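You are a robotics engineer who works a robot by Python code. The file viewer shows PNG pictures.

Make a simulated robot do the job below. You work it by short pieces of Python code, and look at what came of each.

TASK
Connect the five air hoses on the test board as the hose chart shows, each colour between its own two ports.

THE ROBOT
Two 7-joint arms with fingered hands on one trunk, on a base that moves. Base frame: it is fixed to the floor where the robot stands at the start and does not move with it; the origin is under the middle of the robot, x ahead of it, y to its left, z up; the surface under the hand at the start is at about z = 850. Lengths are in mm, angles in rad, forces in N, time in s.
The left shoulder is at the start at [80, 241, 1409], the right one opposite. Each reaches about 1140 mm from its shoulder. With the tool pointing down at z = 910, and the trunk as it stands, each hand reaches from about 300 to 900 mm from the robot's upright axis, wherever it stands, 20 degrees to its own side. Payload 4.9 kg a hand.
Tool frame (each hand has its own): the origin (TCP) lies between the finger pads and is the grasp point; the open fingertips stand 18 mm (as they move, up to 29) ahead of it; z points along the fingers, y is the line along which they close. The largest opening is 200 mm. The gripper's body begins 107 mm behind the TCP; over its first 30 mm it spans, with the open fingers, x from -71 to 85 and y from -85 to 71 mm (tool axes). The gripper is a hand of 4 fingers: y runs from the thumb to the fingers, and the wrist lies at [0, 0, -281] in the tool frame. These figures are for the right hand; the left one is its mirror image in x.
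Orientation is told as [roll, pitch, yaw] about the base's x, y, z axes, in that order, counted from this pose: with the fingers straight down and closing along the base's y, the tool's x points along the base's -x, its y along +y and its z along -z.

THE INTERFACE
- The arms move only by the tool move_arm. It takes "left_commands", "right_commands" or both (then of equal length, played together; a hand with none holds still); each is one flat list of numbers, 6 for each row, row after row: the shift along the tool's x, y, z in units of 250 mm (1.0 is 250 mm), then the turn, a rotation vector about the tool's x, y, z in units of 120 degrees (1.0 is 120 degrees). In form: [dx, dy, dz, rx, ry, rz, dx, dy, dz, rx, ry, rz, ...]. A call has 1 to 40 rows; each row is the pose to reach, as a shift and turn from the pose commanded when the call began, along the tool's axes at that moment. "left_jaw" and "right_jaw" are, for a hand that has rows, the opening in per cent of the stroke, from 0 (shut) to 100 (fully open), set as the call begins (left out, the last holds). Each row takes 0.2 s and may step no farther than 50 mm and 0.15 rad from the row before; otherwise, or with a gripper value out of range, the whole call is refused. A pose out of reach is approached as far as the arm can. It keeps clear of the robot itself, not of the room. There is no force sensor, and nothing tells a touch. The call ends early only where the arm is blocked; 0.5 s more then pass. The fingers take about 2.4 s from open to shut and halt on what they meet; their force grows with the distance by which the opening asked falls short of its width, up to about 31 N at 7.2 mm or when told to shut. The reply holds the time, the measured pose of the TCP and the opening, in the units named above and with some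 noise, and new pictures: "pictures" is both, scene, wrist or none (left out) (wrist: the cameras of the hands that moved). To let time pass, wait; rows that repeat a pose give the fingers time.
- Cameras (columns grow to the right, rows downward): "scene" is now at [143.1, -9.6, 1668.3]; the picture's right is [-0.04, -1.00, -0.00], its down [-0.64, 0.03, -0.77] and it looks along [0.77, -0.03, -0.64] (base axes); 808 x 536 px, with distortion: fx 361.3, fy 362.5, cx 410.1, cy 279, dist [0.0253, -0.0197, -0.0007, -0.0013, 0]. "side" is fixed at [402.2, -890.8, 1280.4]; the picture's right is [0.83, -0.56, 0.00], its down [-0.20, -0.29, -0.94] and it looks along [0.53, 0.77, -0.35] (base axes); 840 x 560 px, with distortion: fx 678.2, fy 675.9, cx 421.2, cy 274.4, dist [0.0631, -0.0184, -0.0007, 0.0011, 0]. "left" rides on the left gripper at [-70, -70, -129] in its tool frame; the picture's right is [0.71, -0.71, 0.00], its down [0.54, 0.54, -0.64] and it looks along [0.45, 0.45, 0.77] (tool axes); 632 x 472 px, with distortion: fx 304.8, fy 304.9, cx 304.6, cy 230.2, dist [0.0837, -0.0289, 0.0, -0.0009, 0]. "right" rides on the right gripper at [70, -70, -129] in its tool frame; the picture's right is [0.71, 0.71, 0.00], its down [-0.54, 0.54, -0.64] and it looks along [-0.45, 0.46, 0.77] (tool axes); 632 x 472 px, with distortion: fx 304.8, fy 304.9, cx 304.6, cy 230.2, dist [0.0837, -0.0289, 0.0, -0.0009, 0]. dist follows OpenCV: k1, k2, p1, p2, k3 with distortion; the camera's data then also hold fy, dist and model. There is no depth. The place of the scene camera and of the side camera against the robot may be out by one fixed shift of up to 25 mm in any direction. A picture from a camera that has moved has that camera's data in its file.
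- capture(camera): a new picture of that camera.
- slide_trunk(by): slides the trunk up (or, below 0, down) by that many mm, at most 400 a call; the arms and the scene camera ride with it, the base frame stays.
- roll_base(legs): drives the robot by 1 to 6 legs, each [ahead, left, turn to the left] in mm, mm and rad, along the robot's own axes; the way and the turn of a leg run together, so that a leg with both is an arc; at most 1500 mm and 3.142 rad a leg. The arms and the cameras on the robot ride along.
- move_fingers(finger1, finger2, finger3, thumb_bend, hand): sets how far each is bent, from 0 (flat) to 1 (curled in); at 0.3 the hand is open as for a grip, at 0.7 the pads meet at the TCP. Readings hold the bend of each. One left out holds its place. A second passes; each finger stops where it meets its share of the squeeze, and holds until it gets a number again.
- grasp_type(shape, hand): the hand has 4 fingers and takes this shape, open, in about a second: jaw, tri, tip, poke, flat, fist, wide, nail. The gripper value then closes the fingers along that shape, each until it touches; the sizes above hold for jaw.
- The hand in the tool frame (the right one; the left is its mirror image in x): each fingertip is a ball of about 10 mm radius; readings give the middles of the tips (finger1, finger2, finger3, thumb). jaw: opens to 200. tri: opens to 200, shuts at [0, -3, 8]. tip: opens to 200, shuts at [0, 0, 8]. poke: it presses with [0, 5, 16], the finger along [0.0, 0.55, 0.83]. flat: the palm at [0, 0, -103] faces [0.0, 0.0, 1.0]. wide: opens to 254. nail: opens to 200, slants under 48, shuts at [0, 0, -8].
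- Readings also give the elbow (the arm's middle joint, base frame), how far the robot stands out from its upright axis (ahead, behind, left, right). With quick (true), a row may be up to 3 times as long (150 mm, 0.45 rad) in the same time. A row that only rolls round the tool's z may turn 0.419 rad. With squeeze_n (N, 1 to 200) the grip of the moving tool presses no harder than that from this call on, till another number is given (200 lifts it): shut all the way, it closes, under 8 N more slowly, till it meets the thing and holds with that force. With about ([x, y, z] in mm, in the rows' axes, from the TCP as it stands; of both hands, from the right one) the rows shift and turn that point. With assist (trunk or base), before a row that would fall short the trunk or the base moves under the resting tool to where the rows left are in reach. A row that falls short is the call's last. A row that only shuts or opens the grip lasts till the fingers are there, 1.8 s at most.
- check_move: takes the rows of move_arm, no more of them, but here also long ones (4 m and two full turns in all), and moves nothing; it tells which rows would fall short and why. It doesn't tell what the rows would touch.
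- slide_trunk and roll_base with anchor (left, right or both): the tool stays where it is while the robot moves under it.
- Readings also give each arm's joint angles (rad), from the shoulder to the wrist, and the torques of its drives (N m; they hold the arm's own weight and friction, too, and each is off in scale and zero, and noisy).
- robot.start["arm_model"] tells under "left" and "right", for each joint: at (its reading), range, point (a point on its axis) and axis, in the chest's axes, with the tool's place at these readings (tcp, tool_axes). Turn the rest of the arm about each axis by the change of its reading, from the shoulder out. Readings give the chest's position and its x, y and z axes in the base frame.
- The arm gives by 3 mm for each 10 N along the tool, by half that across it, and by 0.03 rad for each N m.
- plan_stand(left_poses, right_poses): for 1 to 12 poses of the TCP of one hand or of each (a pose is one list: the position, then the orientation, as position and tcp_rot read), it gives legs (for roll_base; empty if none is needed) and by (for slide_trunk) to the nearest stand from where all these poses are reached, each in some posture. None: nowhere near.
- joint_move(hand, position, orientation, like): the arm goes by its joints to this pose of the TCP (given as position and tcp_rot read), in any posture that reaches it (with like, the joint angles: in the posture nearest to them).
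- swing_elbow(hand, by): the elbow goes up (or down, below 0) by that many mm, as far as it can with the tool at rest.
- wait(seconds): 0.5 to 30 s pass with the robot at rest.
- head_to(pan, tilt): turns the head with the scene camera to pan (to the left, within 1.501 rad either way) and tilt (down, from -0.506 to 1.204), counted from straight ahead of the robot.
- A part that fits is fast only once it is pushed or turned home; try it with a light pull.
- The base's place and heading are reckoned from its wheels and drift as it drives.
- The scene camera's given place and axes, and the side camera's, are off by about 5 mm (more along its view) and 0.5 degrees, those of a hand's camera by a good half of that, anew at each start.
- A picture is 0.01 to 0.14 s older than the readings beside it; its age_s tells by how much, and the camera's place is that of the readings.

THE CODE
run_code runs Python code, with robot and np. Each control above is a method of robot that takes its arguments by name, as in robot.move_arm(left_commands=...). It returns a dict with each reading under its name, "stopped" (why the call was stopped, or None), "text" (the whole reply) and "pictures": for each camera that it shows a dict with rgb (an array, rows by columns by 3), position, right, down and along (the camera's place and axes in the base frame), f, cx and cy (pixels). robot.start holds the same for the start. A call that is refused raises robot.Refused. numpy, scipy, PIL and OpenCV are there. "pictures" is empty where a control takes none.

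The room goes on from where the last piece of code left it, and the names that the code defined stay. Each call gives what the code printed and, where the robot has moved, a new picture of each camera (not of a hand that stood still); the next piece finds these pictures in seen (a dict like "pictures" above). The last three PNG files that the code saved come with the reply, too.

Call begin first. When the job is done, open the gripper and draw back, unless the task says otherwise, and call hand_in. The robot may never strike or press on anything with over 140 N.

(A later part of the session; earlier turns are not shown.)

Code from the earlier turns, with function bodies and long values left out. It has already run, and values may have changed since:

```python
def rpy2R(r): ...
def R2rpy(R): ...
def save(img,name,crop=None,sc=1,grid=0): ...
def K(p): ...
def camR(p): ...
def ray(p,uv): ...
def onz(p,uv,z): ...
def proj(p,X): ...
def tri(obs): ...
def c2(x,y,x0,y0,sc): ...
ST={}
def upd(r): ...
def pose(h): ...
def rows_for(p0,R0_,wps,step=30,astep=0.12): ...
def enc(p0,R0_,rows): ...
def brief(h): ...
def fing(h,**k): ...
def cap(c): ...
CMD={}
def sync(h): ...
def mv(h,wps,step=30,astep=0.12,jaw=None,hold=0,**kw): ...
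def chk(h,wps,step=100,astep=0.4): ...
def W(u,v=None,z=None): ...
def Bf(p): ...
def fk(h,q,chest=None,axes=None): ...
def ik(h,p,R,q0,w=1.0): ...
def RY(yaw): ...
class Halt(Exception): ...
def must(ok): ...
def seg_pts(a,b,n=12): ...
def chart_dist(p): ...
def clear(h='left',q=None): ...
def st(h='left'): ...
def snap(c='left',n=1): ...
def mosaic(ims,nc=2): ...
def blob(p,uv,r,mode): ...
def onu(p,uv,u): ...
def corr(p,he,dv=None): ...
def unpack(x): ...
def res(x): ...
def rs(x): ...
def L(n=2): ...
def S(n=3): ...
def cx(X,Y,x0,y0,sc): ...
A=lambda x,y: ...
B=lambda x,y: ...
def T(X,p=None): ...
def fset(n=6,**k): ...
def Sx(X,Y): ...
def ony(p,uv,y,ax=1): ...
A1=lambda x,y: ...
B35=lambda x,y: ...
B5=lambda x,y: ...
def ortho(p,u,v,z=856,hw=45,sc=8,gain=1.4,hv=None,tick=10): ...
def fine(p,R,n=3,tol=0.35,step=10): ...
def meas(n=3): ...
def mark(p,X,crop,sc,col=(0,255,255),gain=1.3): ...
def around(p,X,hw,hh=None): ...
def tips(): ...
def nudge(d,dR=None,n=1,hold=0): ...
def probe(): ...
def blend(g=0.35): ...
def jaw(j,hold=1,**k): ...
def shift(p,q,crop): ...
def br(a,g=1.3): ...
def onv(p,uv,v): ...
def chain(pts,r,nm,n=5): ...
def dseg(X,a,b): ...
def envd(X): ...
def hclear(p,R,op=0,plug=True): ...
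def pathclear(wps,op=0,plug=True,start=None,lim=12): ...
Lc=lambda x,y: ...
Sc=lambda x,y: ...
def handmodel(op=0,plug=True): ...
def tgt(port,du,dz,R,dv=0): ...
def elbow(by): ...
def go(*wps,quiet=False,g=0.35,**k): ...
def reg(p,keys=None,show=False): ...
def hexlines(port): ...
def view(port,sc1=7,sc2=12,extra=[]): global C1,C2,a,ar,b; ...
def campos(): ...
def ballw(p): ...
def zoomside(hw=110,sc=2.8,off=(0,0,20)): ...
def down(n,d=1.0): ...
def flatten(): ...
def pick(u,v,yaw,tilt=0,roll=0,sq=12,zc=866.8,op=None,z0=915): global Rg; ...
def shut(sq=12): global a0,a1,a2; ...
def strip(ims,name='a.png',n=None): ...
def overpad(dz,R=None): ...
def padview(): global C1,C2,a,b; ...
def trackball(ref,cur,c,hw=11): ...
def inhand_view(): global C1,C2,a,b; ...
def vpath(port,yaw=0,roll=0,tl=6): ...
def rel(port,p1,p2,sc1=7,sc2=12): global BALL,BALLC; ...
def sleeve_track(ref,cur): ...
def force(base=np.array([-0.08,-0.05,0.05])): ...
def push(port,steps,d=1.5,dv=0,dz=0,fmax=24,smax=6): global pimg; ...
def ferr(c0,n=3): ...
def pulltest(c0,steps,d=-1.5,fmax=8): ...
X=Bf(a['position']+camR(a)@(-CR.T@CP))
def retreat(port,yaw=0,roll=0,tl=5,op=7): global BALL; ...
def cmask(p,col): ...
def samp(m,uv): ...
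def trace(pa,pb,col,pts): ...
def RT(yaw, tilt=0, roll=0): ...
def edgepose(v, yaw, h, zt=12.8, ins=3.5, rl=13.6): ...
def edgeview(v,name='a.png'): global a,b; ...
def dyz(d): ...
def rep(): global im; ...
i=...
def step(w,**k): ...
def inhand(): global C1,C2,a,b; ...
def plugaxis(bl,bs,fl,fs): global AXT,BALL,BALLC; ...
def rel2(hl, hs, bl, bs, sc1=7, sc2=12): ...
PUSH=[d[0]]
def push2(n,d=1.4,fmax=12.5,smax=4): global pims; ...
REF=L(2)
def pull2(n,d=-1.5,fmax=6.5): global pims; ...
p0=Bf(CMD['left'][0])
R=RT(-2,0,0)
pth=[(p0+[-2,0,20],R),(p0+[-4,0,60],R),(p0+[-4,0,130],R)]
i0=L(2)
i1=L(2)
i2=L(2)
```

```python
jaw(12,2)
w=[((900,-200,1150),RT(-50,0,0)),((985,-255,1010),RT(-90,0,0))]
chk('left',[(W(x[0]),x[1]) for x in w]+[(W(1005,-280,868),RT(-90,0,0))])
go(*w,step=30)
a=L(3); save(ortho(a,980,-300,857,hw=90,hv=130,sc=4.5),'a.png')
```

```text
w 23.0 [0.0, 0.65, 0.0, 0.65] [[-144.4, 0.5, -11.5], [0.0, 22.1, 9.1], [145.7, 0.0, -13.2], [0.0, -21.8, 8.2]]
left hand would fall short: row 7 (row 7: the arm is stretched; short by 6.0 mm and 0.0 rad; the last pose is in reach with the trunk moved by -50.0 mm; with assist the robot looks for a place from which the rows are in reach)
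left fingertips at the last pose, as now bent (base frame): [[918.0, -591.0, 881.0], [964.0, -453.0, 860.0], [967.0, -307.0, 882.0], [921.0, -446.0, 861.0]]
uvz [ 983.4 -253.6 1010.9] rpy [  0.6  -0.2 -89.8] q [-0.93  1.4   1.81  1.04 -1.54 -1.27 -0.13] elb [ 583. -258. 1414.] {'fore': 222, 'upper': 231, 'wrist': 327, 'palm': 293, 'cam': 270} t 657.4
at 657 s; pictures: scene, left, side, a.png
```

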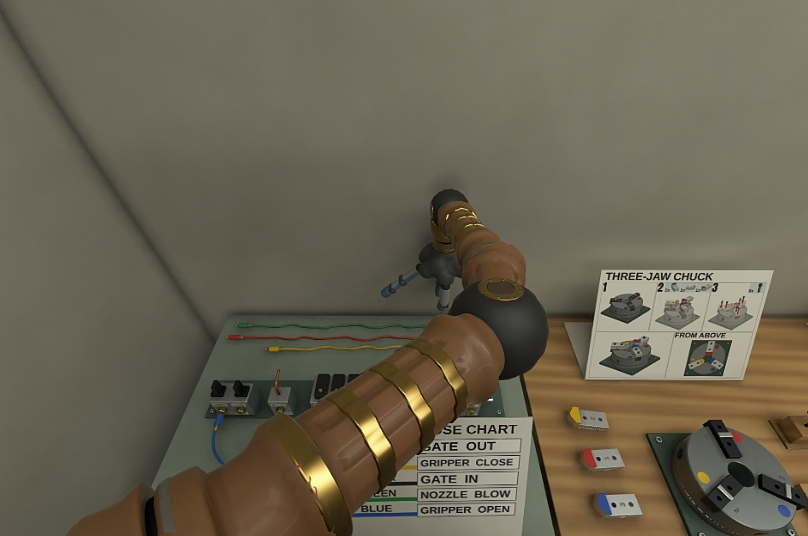

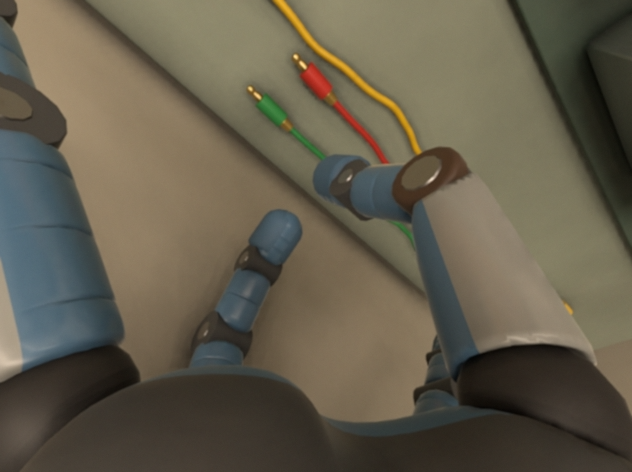

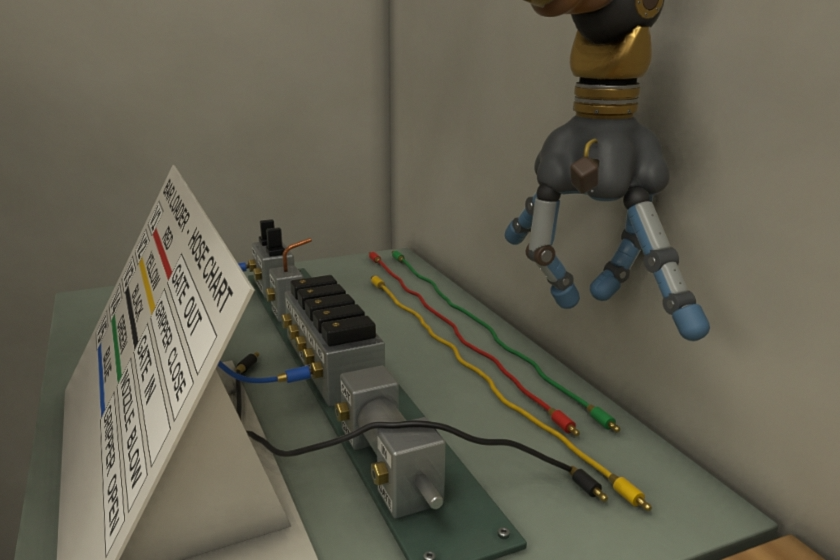

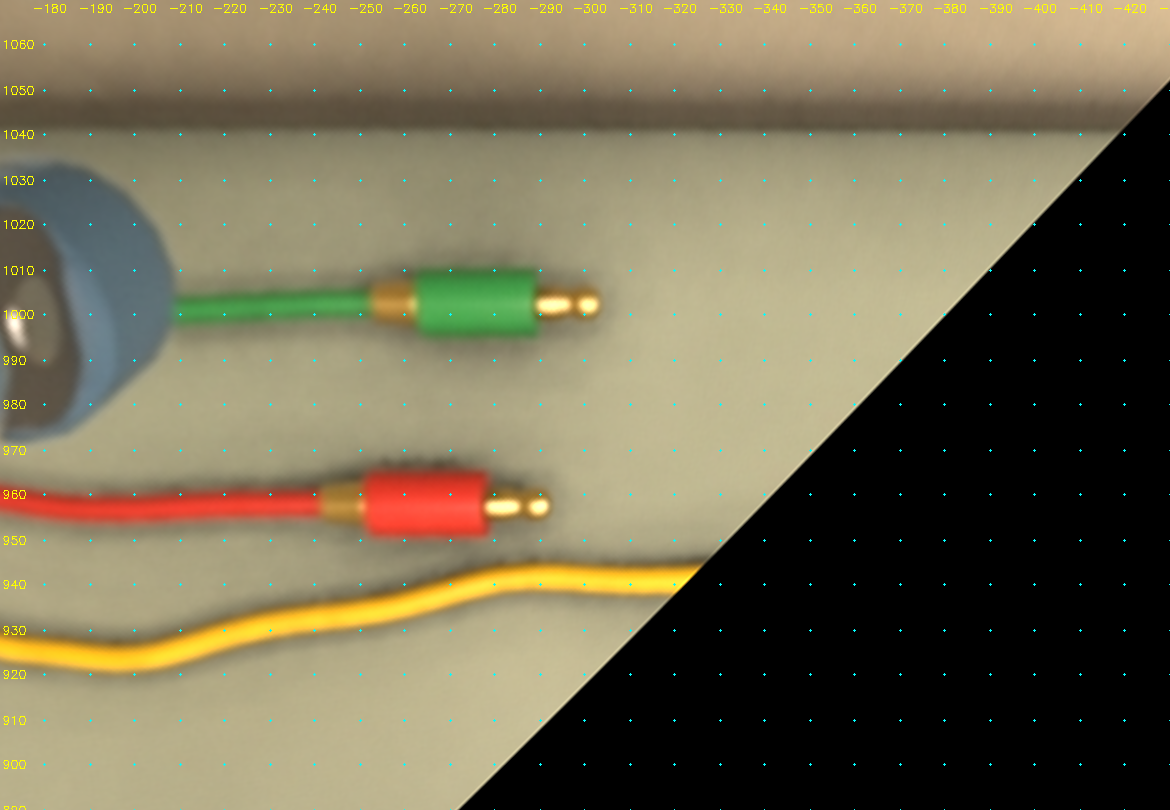

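```python
upd(robot.slide_trunk(by=-60)); sync('left'); st(); print(ST['chest position'])
jaw(11,3)
chk('left',[(W(1002.4,-275.9,915),RT(-90,0,0)),(W(1002.4,-275.9,866),RT(-90,0,0))])
go(((1002.4,-274,925),-90),step=15)
a=L(3); save(ortho(a,1000,-280,857,hw=45,hv=55),'a.png')
```

```text
uvz [ 982.8 -257.1  950.7] rpy [  1.7  -0.2 -90.1] q [-0.95  1.41  1.83  1.06 -1.54 -1.24 -0.15] elb [ 580. -267. 1354.] {'fore': 164, 'upper': 175, 'wrist': 317, 'palm': 290, 'cam': 268} t 658.7
[175.9, -213.1, 1436.5]
w 21.7 [0.0, 0.65, 0.0, 0.66] [[-144.4, 0.5, -11.5], [1.1, 21.8, 8.9], [145.7, 0.0, -13.2], [-0.7, -21.0, 7.6]]
every row is in reach
left fingertips at the last pose, as now bent (base frame): [[917.0, -584.0, 877.0], [962.0, -446.0, 856.0], [965.0, -299.0, 879.0], [920.0, -438.0, 859.0]]
!! short 30.9 0.063 0.31]
right_elbow: [53.7, -870.6, 1525.0]
left joints allow a turn about the tool's z of: [2.967, -2.967]
trunk travel left (down, up): [-455.0, 385.0]
robot x, y, heading: [174.2, -206.3, -0.171]
stands out: [848.0, 300.0, 347.0, 761.0]
chest position: [170.6, -210.6, 1436.4]
chest axes: [[0.9858, -0.1681, 0.0019], [0.1681, 0.9858, 0.0025], [-0.0023, -0.0022, 1.0]]
head pan, tilt: [-0.002, 0.799]
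Traceback (most recent call last):
  File "code118", line 4, in <module>
    go(((1002.4,-274,925),-90),step=15)
    ~~^^^^^^^^^^^^^^^^^^^^^^^^^^^^^^^^^
  File "code48", line 4, in go
    must(mv('left',(W(x[0]),RY(x[1]) if np.isscalar(x[1]) else x[1]),**k)); blend(g)
    ~~~~^^^^^^^^^^^^^^^^^^^^^^^^^^^^^^^^^^^^^^^^^^^^^^^^^^^^^^^^^^^^^^^^^^
  File "code14", line 4, in must
    if not ok: raise Halt('move fell short')
               ^^^^^^^^^^^^^^^^^^^^^^^^^^^^^
Halt: move fell short
at 661 s; pictures: scene, right, left, side
```

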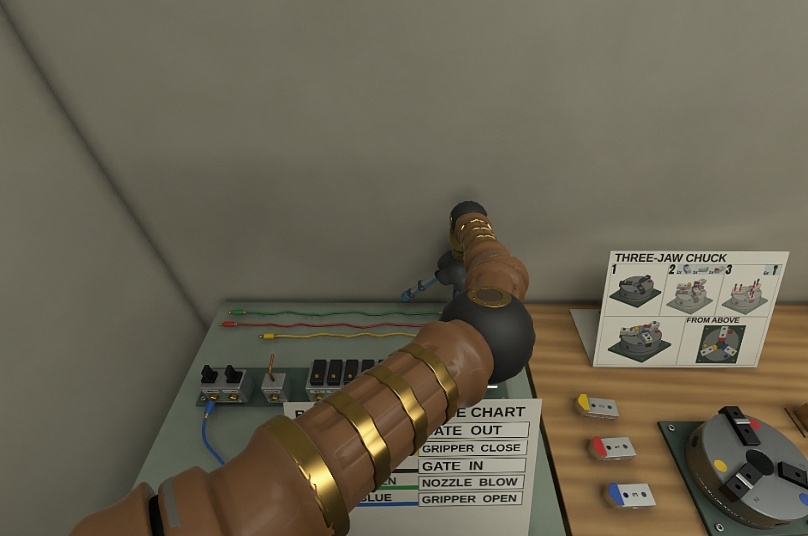

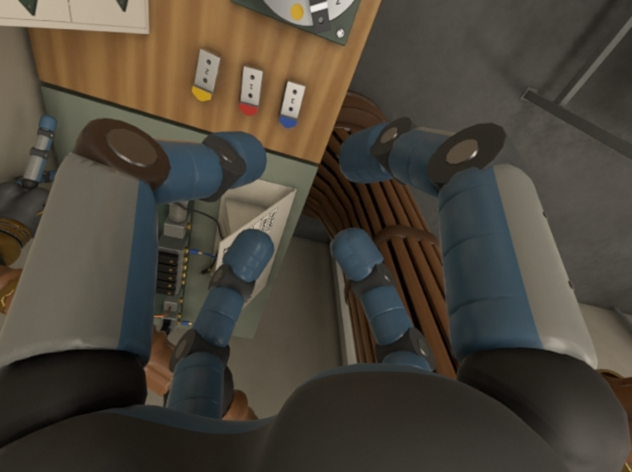

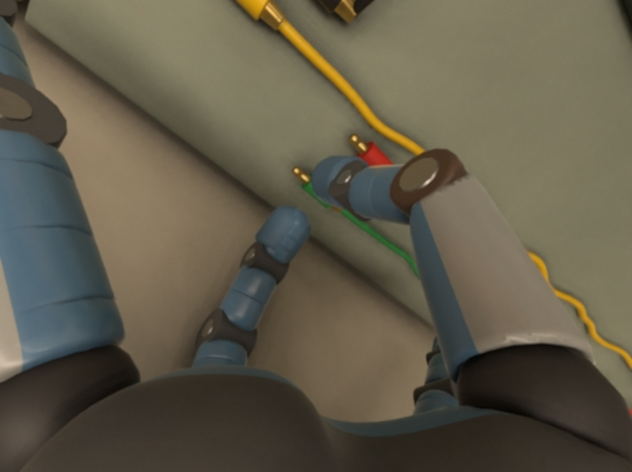

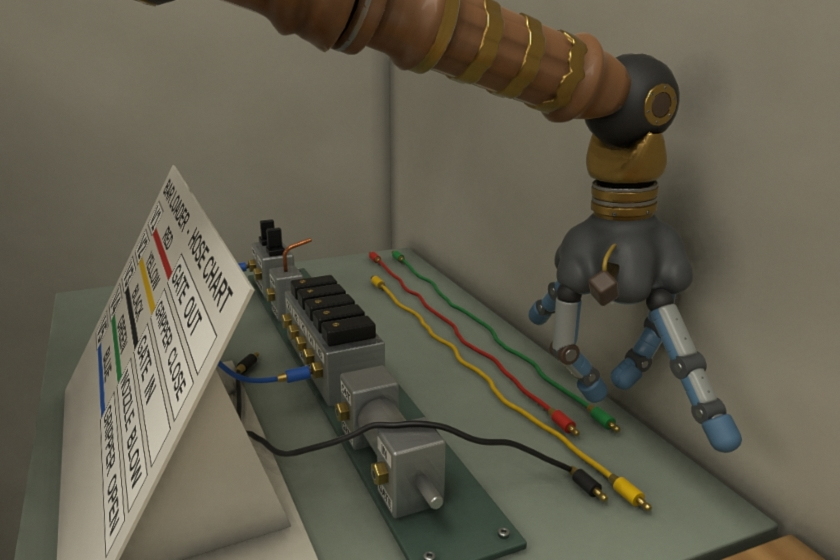

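```python
st(); print(force(),ST['left_joint torques'],ST['left_fingertips']); print(ST['text'][:600])
p1=pose('left')
go(((950,-270,940),-90),step=15); print(force(),ST['left_joint torques'],ST['left_fingertips'],ST['robot x, y, heading'],ST['chest position'])
P,r_,nm=handmodel(8,False); X=Bf(p1[0]+P@p1[1].T); i=np.argsort(-(X[:,0]+r_))[:4]; print([(nm[k],X[k].round(),r_[k]) for k in i])
```

```text
uvz [ 989.2 -301.9  924.6] rpy [  2.8  -1.1 -92.1] q [-0.92  1.36  1.82  0.89 -1.53 -1.2  -0.05] elb [ 583. -252. 1333.] {'fore': 144, 'upper': 155, 'wrist': 317, 'palm': 297, 'cam': 273} t 660.8
[37.9 -9.5  2.2] [3.99, 53.05, -19.08, -8.43, 2.54, 10.58, -0.88] [[-144.4, 0.5, -11.5], [2.9, 10.1, 3.8], [145.7, 0.0, -13.2], [-0.7, -21.0, 7.6]]
clock: 660.8
left_position: [922.6, -467.5, 924.6]
left_tcp_rot: [0.048, -0.02, -1.78]
left_gripper_width: 18.7
left_shape: tip
left_bend: [0.0, 0.71, 0.0, 0.66]
left_fingertips: [[-144.4, 0.5, -11.5], [2.9, 10.1, 3.8], [145.7, 0.0, -13.2], [-0.7, -21.0, 7.6]]
left_joint angles: [-0.915, 1.363, 1.817, 0.887, -1.534, -1.204, -0.049]
left_joint torques: [3.99, 53.05, -19.08, -8.43, 2.54, 10.58, -0.88]
left_elbow: [531.3, -349.0, 1332.8]
right_position: [415.3, -809.8, 1434.4]
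right_tcp_rot: [-0.001, 0.0, 0.909]
right_gripper_width: 61.4
right_shape: jaw
right_bend: [0.58, 0.58, 0.58, 0.58]
right
!! short 32.5 0.089 4, -0.29]
right_elbow: [57.2, -872.0, 1525.6]
left joints allow a turn about the tool's z of: [2.967, -2.967]
trunk travel left (down, up): [-455.0, 385.0]
robot x, y, heading: [174.8, -206.5, -0.17]
stands out: [840.0, 300.0, 345.0, 762.0]
chest position: [178.7, -212.2, 1436.4]
chest axes: [[0.986, -0.1667, -0.0033], [0.1667, 0.986, 0.0036], [0.0026, -0.004, 1.0]]
head pan, tilt: [-0.002, 0.799]
Traceback (most recent call last):
  File "code119", line 3, in <module>
    go(((950,-270,940),-90),step=15); print(force(),ST['left_joint torques'],ST['left_fingertips'],ST['robot x, y, heading'],ST['chest position'])
    ~~^^^^^^^^^^^^^^^^^^^^^^^^^^^^^^
  File "code48", line 4, in go
    must(mv('left',(W(x[0]),RY(x[1]) if np.isscalar(x[1]) else x[1]),**k)); blend(g)
    ~~~~^^^^^^^^^^^^^^^^^^^^^^^^^^^^^^^^^^^^^^^^^^^^^^^^^^^^^^^^^^^^^^^^^^
  File "code14", line 4, in must
    if not ok: raise Halt('move fell short')
               ^^^^^^^^^^^^^^^^^^^^^^^^^^^^^
Halt: move fell short
at 662 s; pictures: scene, right, left, side
```

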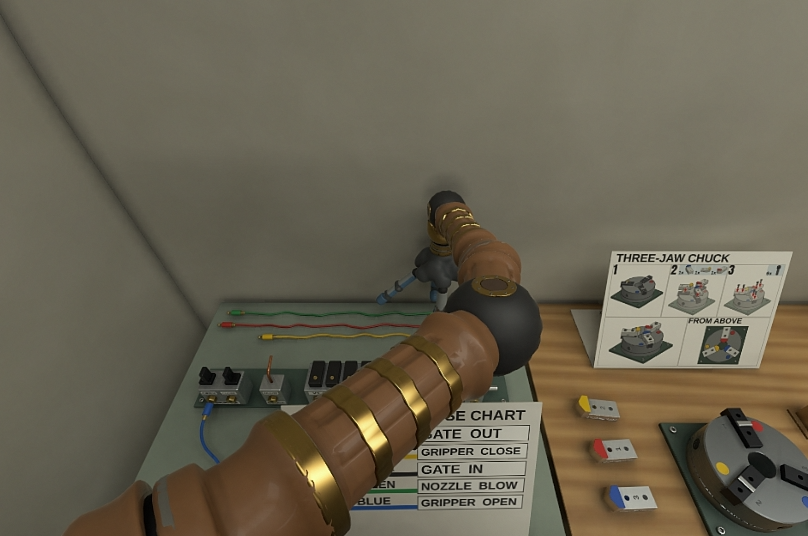

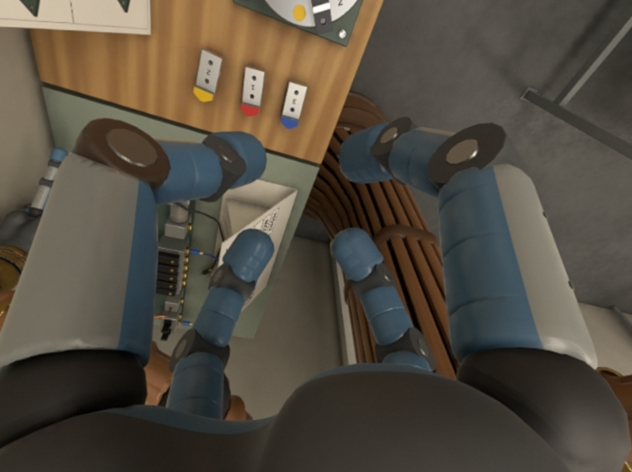

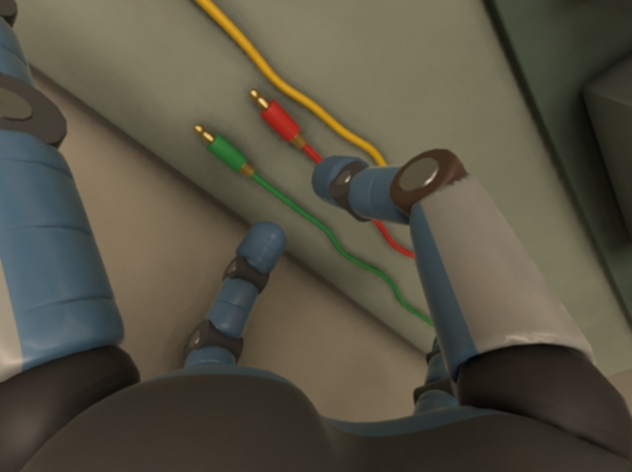

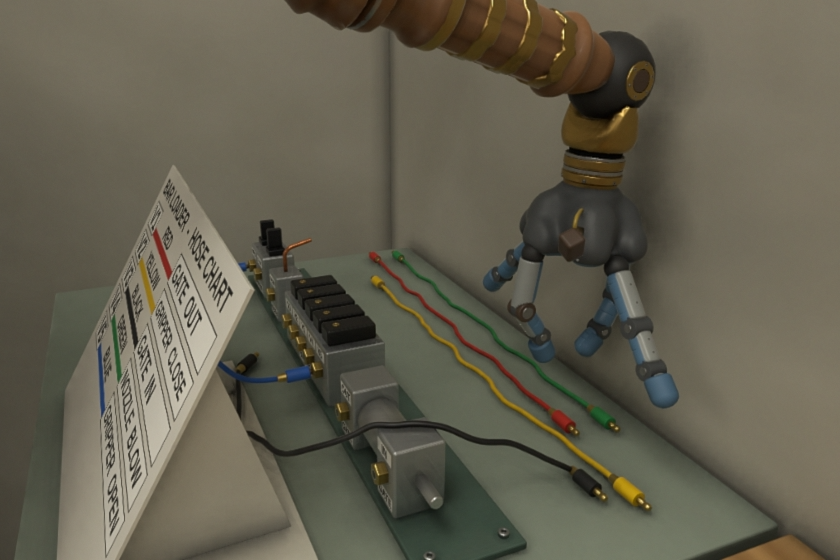

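```python
st(); print(force(),ST['left_joint torques'],ST['left_fingertips'])
nudge((-25,0,0),n=2,hold=2); sync('left'); st(); print(force(),ST['left_joint torques'],ST['left_fingertips'],ST['robot x, y, heading'],ST['chest position'])
P,r_,nm=handmodel(0,False); X=Bf(p1[0]+P@p1[1].T); i=np.argsort(-(X[:,0]+r_))[:6]; print([(nm[k],X[k].round(),r_[k]) for k in i])
a=L(3); save(ortho(a,980,-280,857,hw=90,hv=110,sc=4.5),'a.png')
```

```text
uvz [ 965.5 -241.8  944.7] rpy [ -4.4   1.4 -87.8] q [-0.92  1.4   1.83  1.02 -1.58 -1.34 -0.09] elb [ 587. -254. 1353.] {'fore': 162, 'upper': 167, 'wrist': 317, 'palm': 287, 'cam': 267} t 662.3
[-1.2  0.5  0.1] [-1.31, 37.27, -10.54, -1.6, -0.26, -0.36, 0.08] [[-144.4, 0.5, -11.5], [3.4, 29.9, 10.9], [145.7, 0.0, -13.2], [-0.7, -21.0, 7.6]]
uvz [ 939.9 -241.6  943.7] rpy [ -4.6   1.5 -87.7] q [-0.99  1.4   1.83  1.14 -1.56 -1.34 -0.14] elb [ 567. -276. 1350.] {'fore': 156, 'upper': 173, 'wrist': 292, 'palm': 263, 'cam': 243} t 663.6
[-1.3  0.7  0.1] [-1.1, 37.45, -12.21, -1.41, -0.34, -0.37, 0.13] [[-144.4, 0.5, -11.5], [0.2, 20.8, 8.0], [145.7, 0.0, -13.2], [-0.7, -21.0, 7.6]] [174.6, -206.5, -0.17] [178.6, -212.2, 1436.4]
[('pinch', array([1043., -303.,  976.]), np.float64(12.5)), ('pinch', array([1043., -303.,  976.]), np.float64(12.5)), ('pinch', array([1043., -303.,  991.]), np.float64(12.625)), ('pinch', array([1042., -302., 1006.]), np.float64(12.75)), ('pinch', array([1042., -302., 1021.]), np.float64(12.875)), ('pinch', array([1042., -302., 1036.]), np.float64(13.0))]
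at 664 s; pictures: scene, left, side, a.png
```

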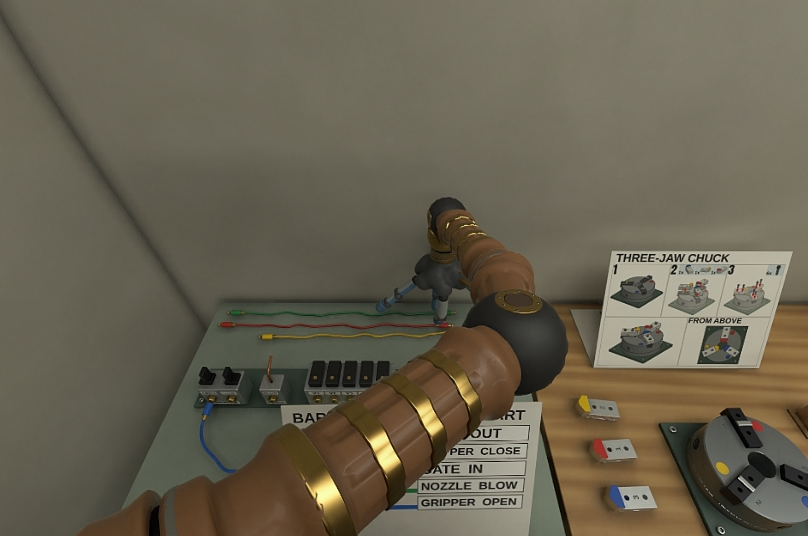

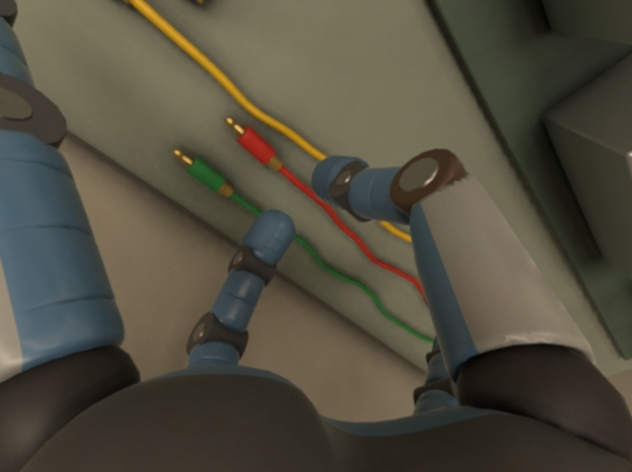

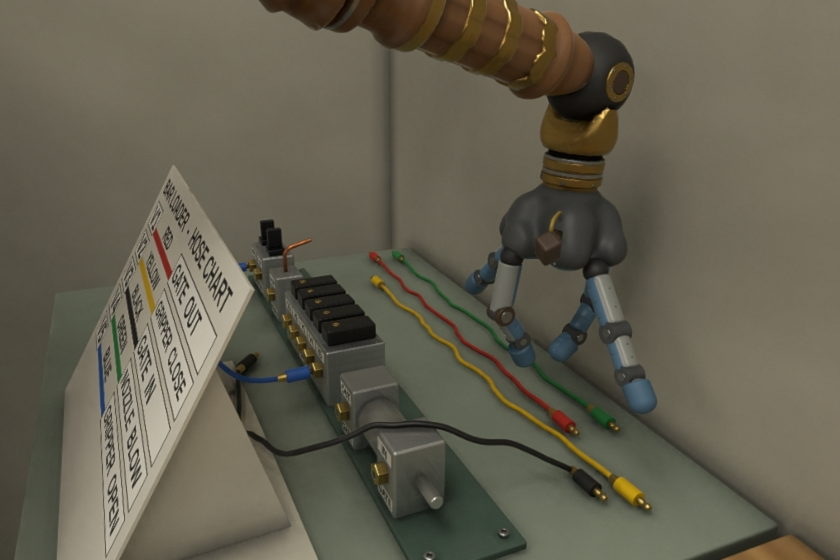

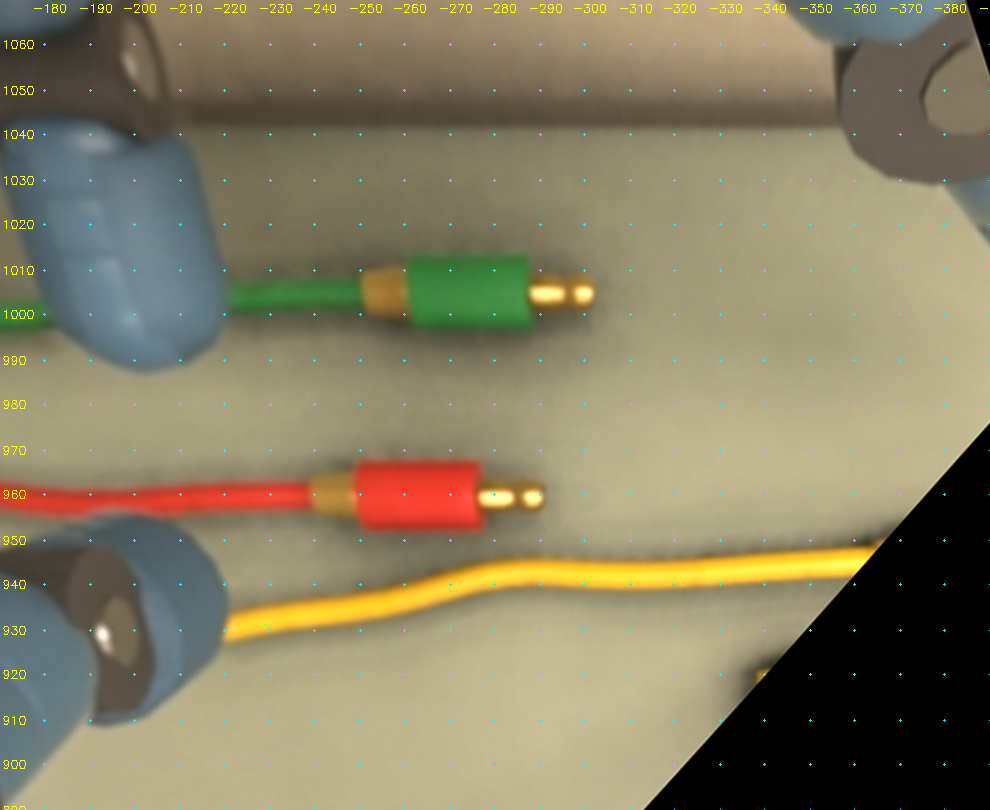

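```python
b=S(3)
for uv in [(389,20),(390,120),(391,230)]: print('corner',Bf(onu(b,uv,1052)).round())
print('table corner',Bf(onz(b,(412,249),850)).round(), 'left edge',Bf(onz(b,(56,294),850)).round())
sc=seen['scene']
for uv in [(20,50),(100,168),(180,285)]: print('corner scene',Bf(onu(sc,uv,1052)).round())
save(br(b['rgb'],1.7),'a.png',(300,150,500,320),5,20); save(br(sc['rgb'],1.7),'b.png',(0,0,320,400),2.5,40)
```

```text
corner [1052.  475. 1267.]
corner [1052.  479. 1083.]
corner [1052.  485.  854.]
table corner [1047.  362.  850.] left edge [429. 391. 850.]
corner scene [1052.  492. 1515.]
corner scene [1052.  484. 1290.]
corner scene [1052.  482.  926.]
at 664 s; pictures: a.png, b.png
```

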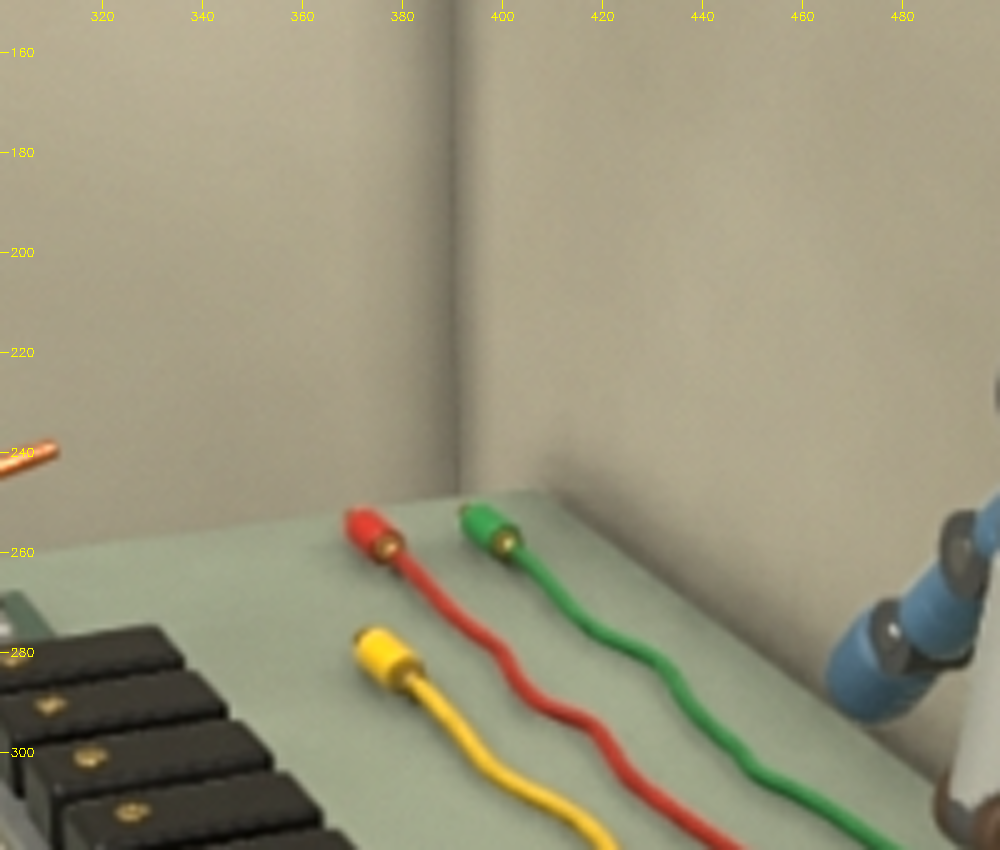

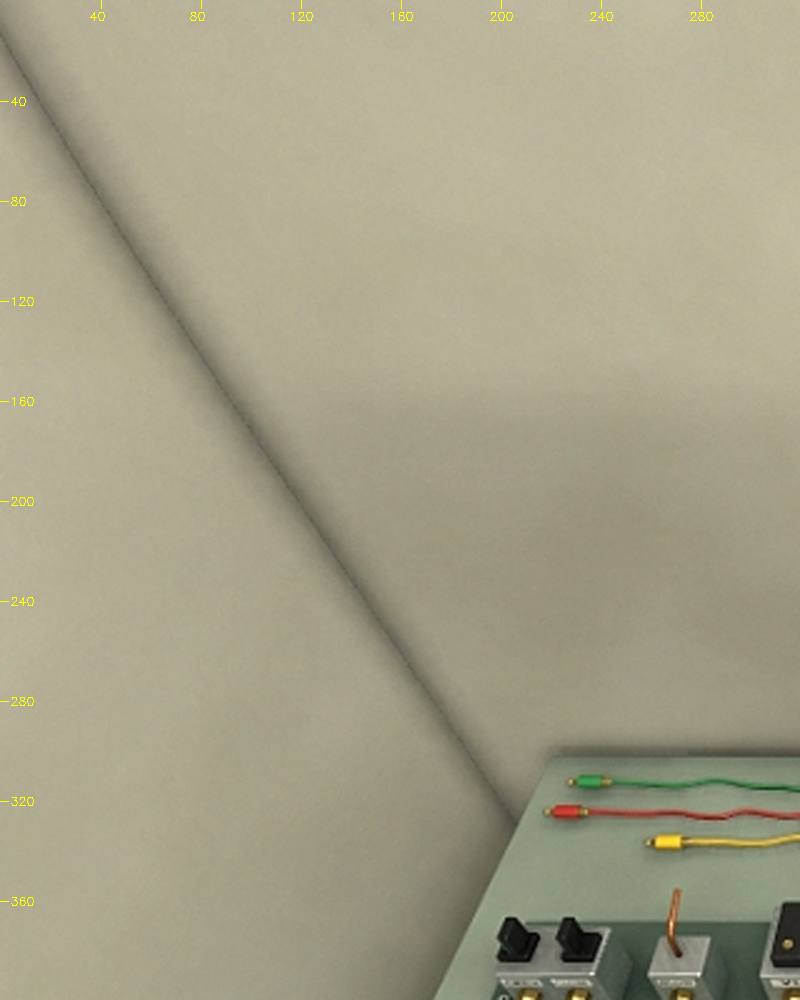

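```python
_envd0=envd
def envd(X):
    D=_envd0(X); D['wallB']=1050-X[:,0]; D['wallL']=476-X[:,1]; D['table']=np.where(X[:,1]<392,X[:,2]-850,1e3); return D
def go(*wps,quiet=False,g=0.35,allow=-5,**k):
    for x in wps:
        w=(W(x[0]),RY(x[1]) if np.isscalar(x[1]) else x[1]); tp=ST['left_fingertips']; op=max(0,(tp[1][1]-tp[3][1])/2-14)
        rows=rows_for(*CMD['left'],[w],15,0.08); o0=hclear(*CMD['left'],op,False)
        for p,R in rows:
            for kk,d in hclear(p,R,op,False).items():
                lim=1 if 'wall' in kk else allow
                if d<lim and d<o0[kk]-0.5: raise Halt('guard %s %.1f at %s'%(kk,d,Bf(p).round()))
        must(mv('left',w,**k)); blend(g)
        c=clear()
        if min(c['fore'],c['upper'])<12: st(); raise Halt('clearance')
        if np.linalg.norm(force())>14: st(); raise Halt('force %s'%force())
    if not quiet: st()
go(((900,-290,1020),-90),step=20)
a=L(3); save(ortho(a,900,-310,857,hw=130,hv=170,sc=3.4,tick=20),'a.png')
```

```text
uvz [ 900.8 -289.8 1019.3] rpy [  0.2   0.  -89.9] q [-1.18  1.52  1.81  1.38 -1.57 -1.32 -0.21] elb [ 497. -330. 1405.] {'fore': 195, 'upper': 242, 'wrist': 246, 'palm': 210, 'cam': 188} t 665.1
at 665 s; pictures: scene, left, side, a.png
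```

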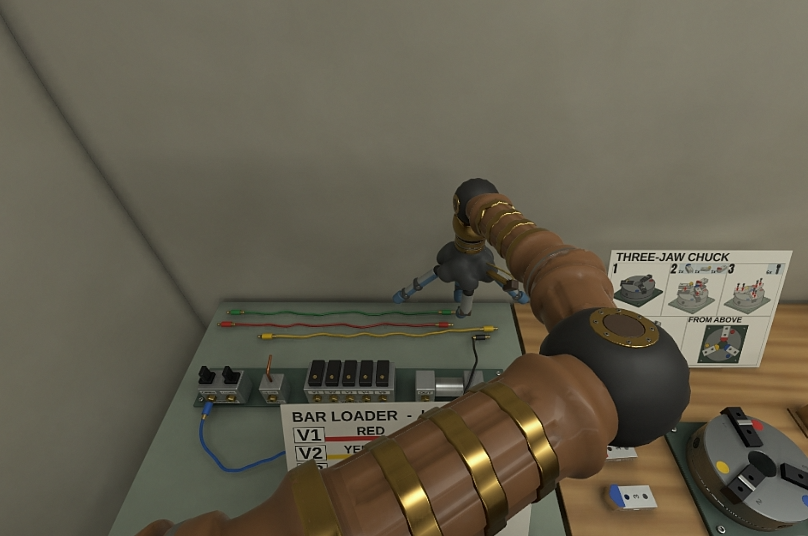

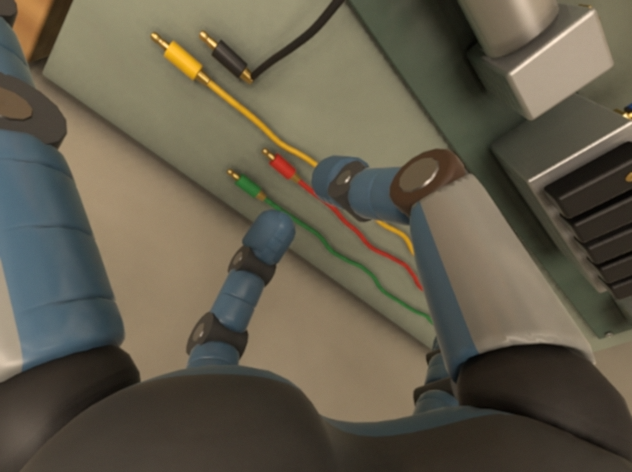

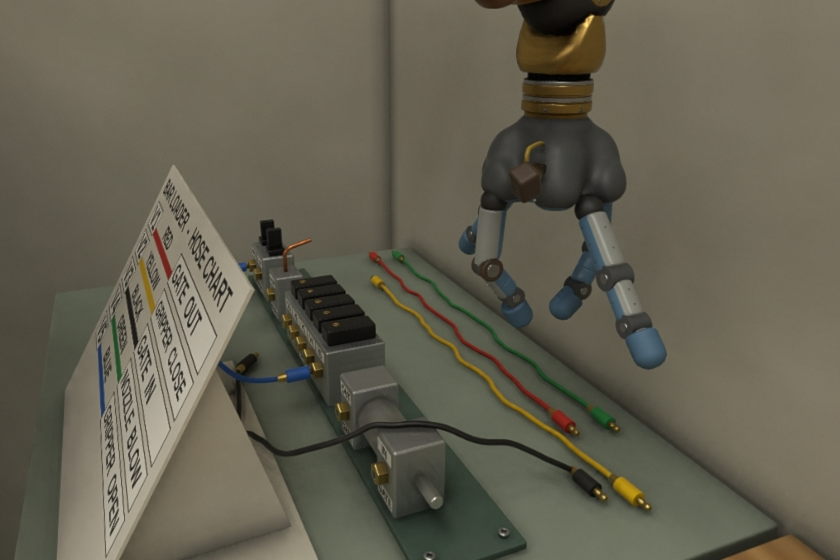

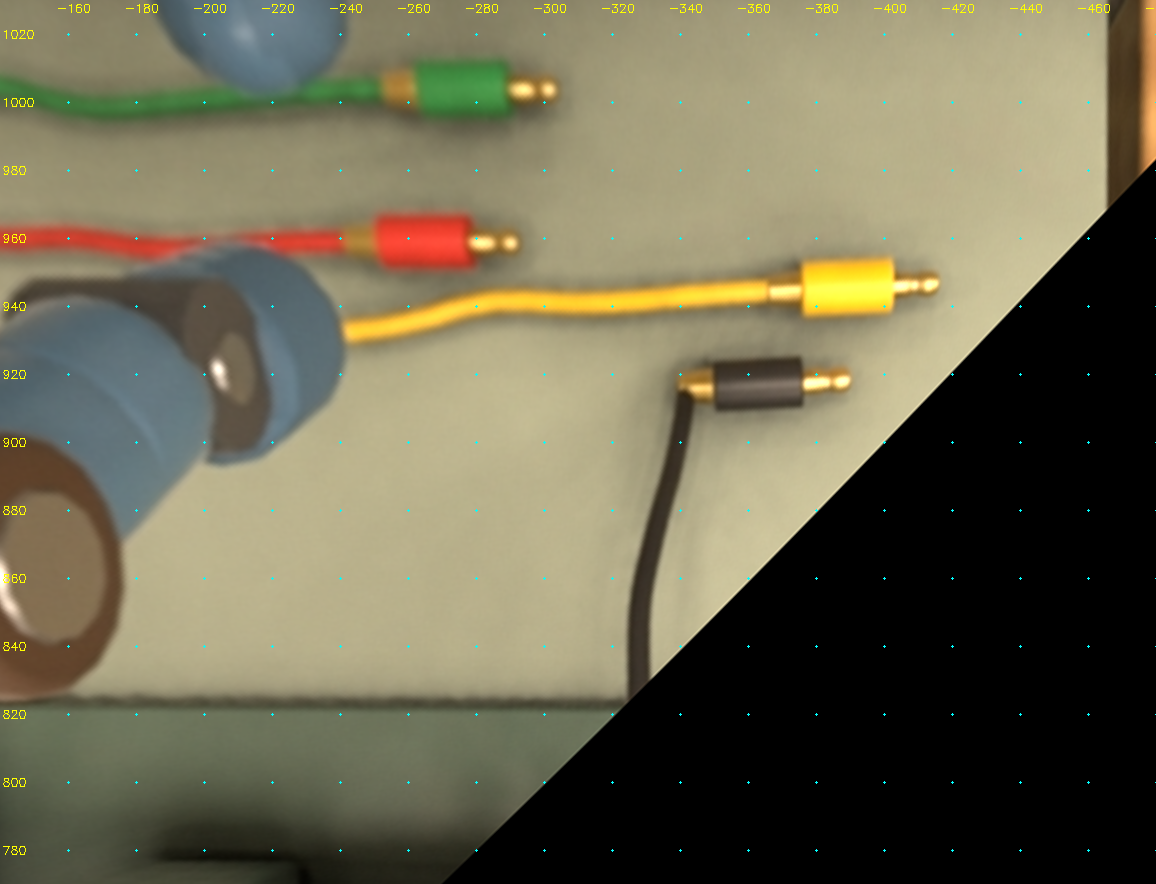

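```python
def slide(u,v,yaw,path,j=9,sq=6,z=870.3,jo=None,up=45):
    jaw(j,4)
    go(((u,v,915),yaw),step=20,quiet=True); go(((u,v,882),yaw),((u,v,z),yaw),step=8,quiet=True)
    ims=[L(1)]; jaw(0,5,squeeze_n=sq); ims.append(L(1))
    for x in path: go(((x[0],x[1],z+(x[3] if len(x)>3 else 0.7)),x[2]),step=6,astep=0.06,quiet=True)
    ims.append(L(1)); jaw(jo or j,6); ims.append(L(1)); nudge((0,0,up),n=4,hold=1); blend(0.5); st(); strip(ims,'b.png',4)
slide(916,-362,-88,[(868,-385,-88,3)],j=8.5)
go(((900,-290,1020),-90),step=20)
a=L(3); save(ortho(a,900,-310,857,hw=130,hv=170,sc=3.4,tick=20),'a.png')
```

```text
w 18.1 [0.0, 0.67, 0.0, 0.67] [[-146.7, -0.1, -12.8], [-0.1, 18.4, 7.8], [145.9, -0.2, -13.7], [0.2, -18.1, 7.4]]
w 8.7 [0.24, 0.68, 0.24, 0.68] [[-118.3, -0.1, 5.5], [-0.9, 14.1, 8.5], [117.7, 0.2, 4.1], [-0.6, -13.7, 7.9]]
w 16.0 [0.0, 0.66, 0.0, 0.67] [[-146.5, -0.2, -12.8], [0.0, 17.8, 8.8], [146.5, 0.7, -12.8], [0.2, -18.6, 8.1]]
uvz [ 868.  -386.   918.1] rpy [  0.1  -0.1 -87.8] q [-1.21  1.39  1.87  1.14 -1.51 -1.22  0.06] elb [ 477. -327. 1344.] {'fore': 115, 'upper': 199, 'wrist': 207, 'palm': 187, 'cam': 181} t 679.1
uvz [ 901.1 -291.  1020.1] rpy [  0.1   0.1 -90. ] q [-1.18  1.51  1.8   1.38 -1.55 -1.33 -0.21] elb [ 497. -329. 1404.] {'fore': 197, 'upper': 244, 'wrist': 247, 'palm': 211, 'cam': 188} t 681.2
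at 681 s; pictures: scene, left, side, b.png, a.png
```

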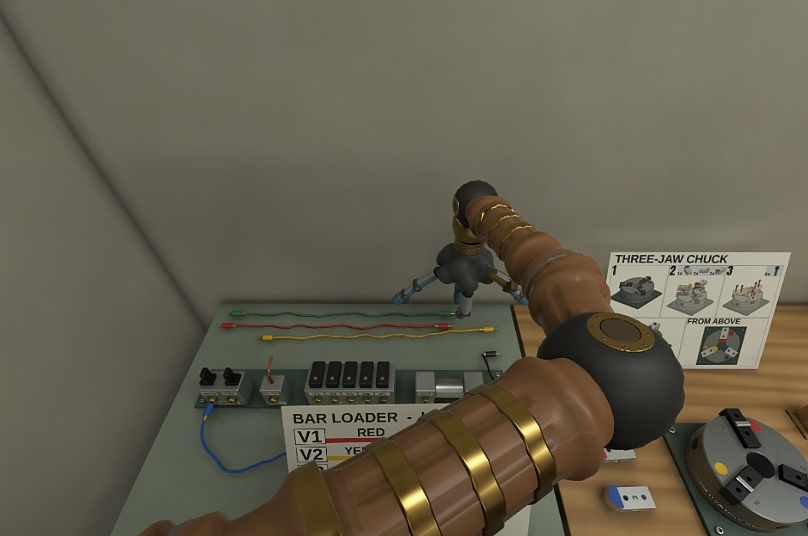

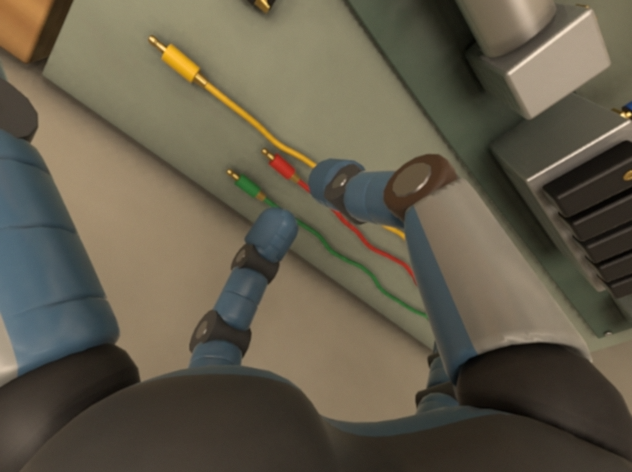

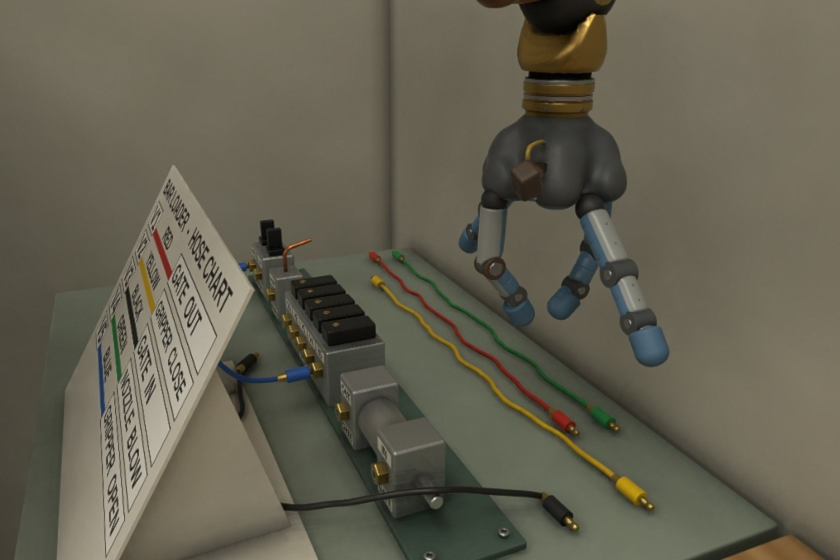

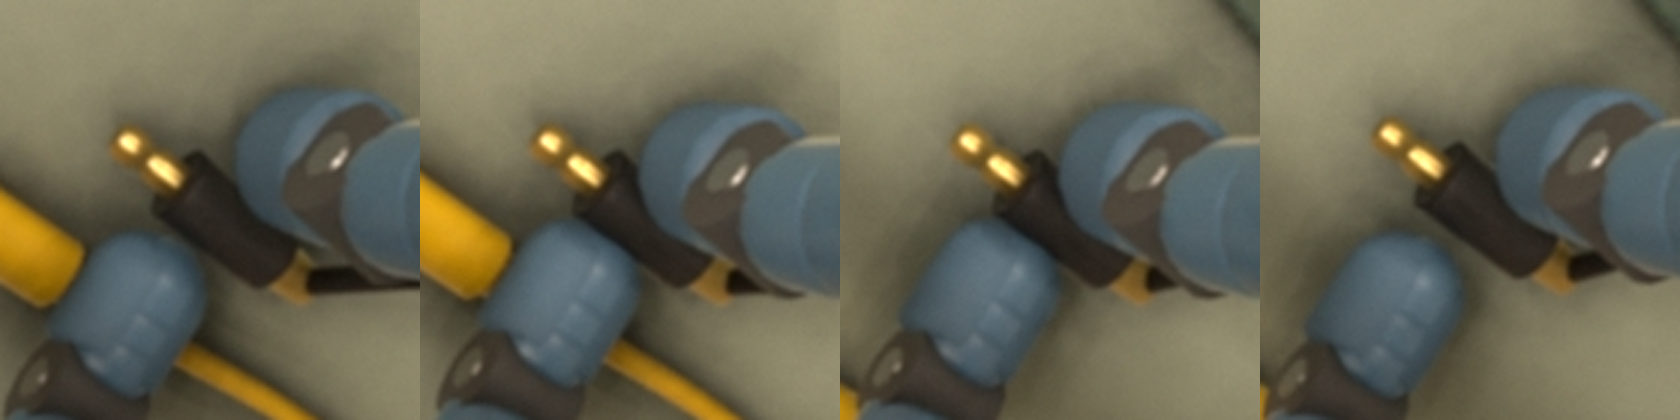

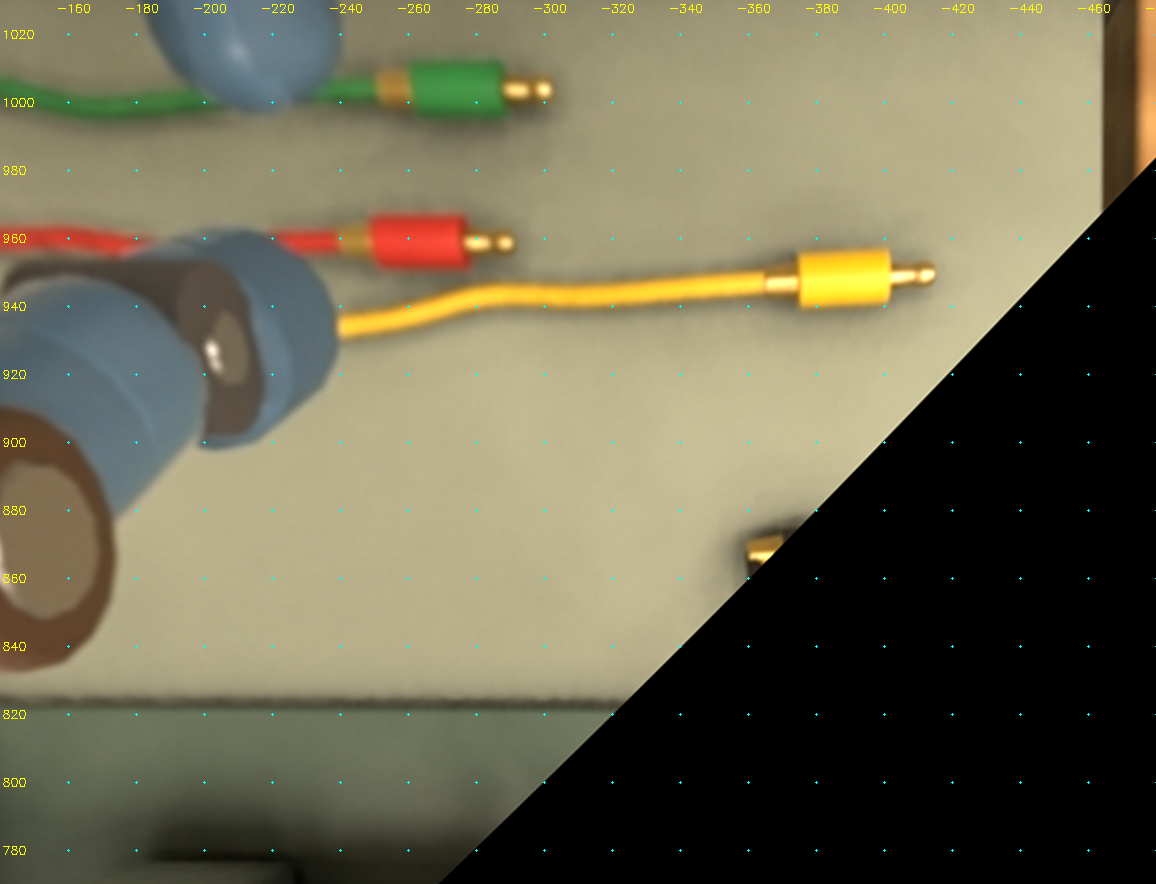

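```python
slide(948,-388,-87,[(903,-388,-87,1)],j=10,jo=9)
go(((900,-290,1020),-90),step=20)
a=L(3); save(ortho(a,930,-310,857,hw=90,hv=130,sc=4.5),'a.png')
```

```text
w 18.1 [0.0, 0.66, 0.0, 0.66] [[-146.5, -0.2, -12.8], [-0.8, 18.8, 9.2], [146.5, 0.7, -12.8], [0.1, -20.1, 7.6]]
w 7.1 [0.24, 0.68, 0.23, 0.68] [[-119.6, 0.2, 4.2], [0.1, 13.8, 8.7], [120.6, 0.2, 4.1], [-0.8, -14.6, 8.7]]
w 17.8 [0.11, 0.66, 0.05, 0.66] [[-137.9, 0.4, -6.1], [-0.3, 19.8, 8.3], [138.4, -0.5, -7.0], [0.0, -18.9, 8.5]]
uvz [ 902.6 -388.1  917.2] rpy [ -0.1  -0.1 -87. ] q [-1.12  1.35  1.82  0.99 -1.51 -1.25  0.14] elb [ 513. -303. 1335.] {'fore': 120, 'upper': 172, 'wrist': 243, 'palm': 222, 'cam': 216} t 695.9
uvz [ 899.2 -288.8 1019.9] rpy [  0.2  -0.1 -89.9] q [-1.19  1.48  1.77  1.38 -1.51 -1.35 -0.21] elb [ 490. -331. 1395.] {'fore': 191, 'upper': 235, 'wrist': 247, 'palm': 211, 'cam': 189} t 698.1
at 698 s; pictures: scene, side, b.png, a.png
```

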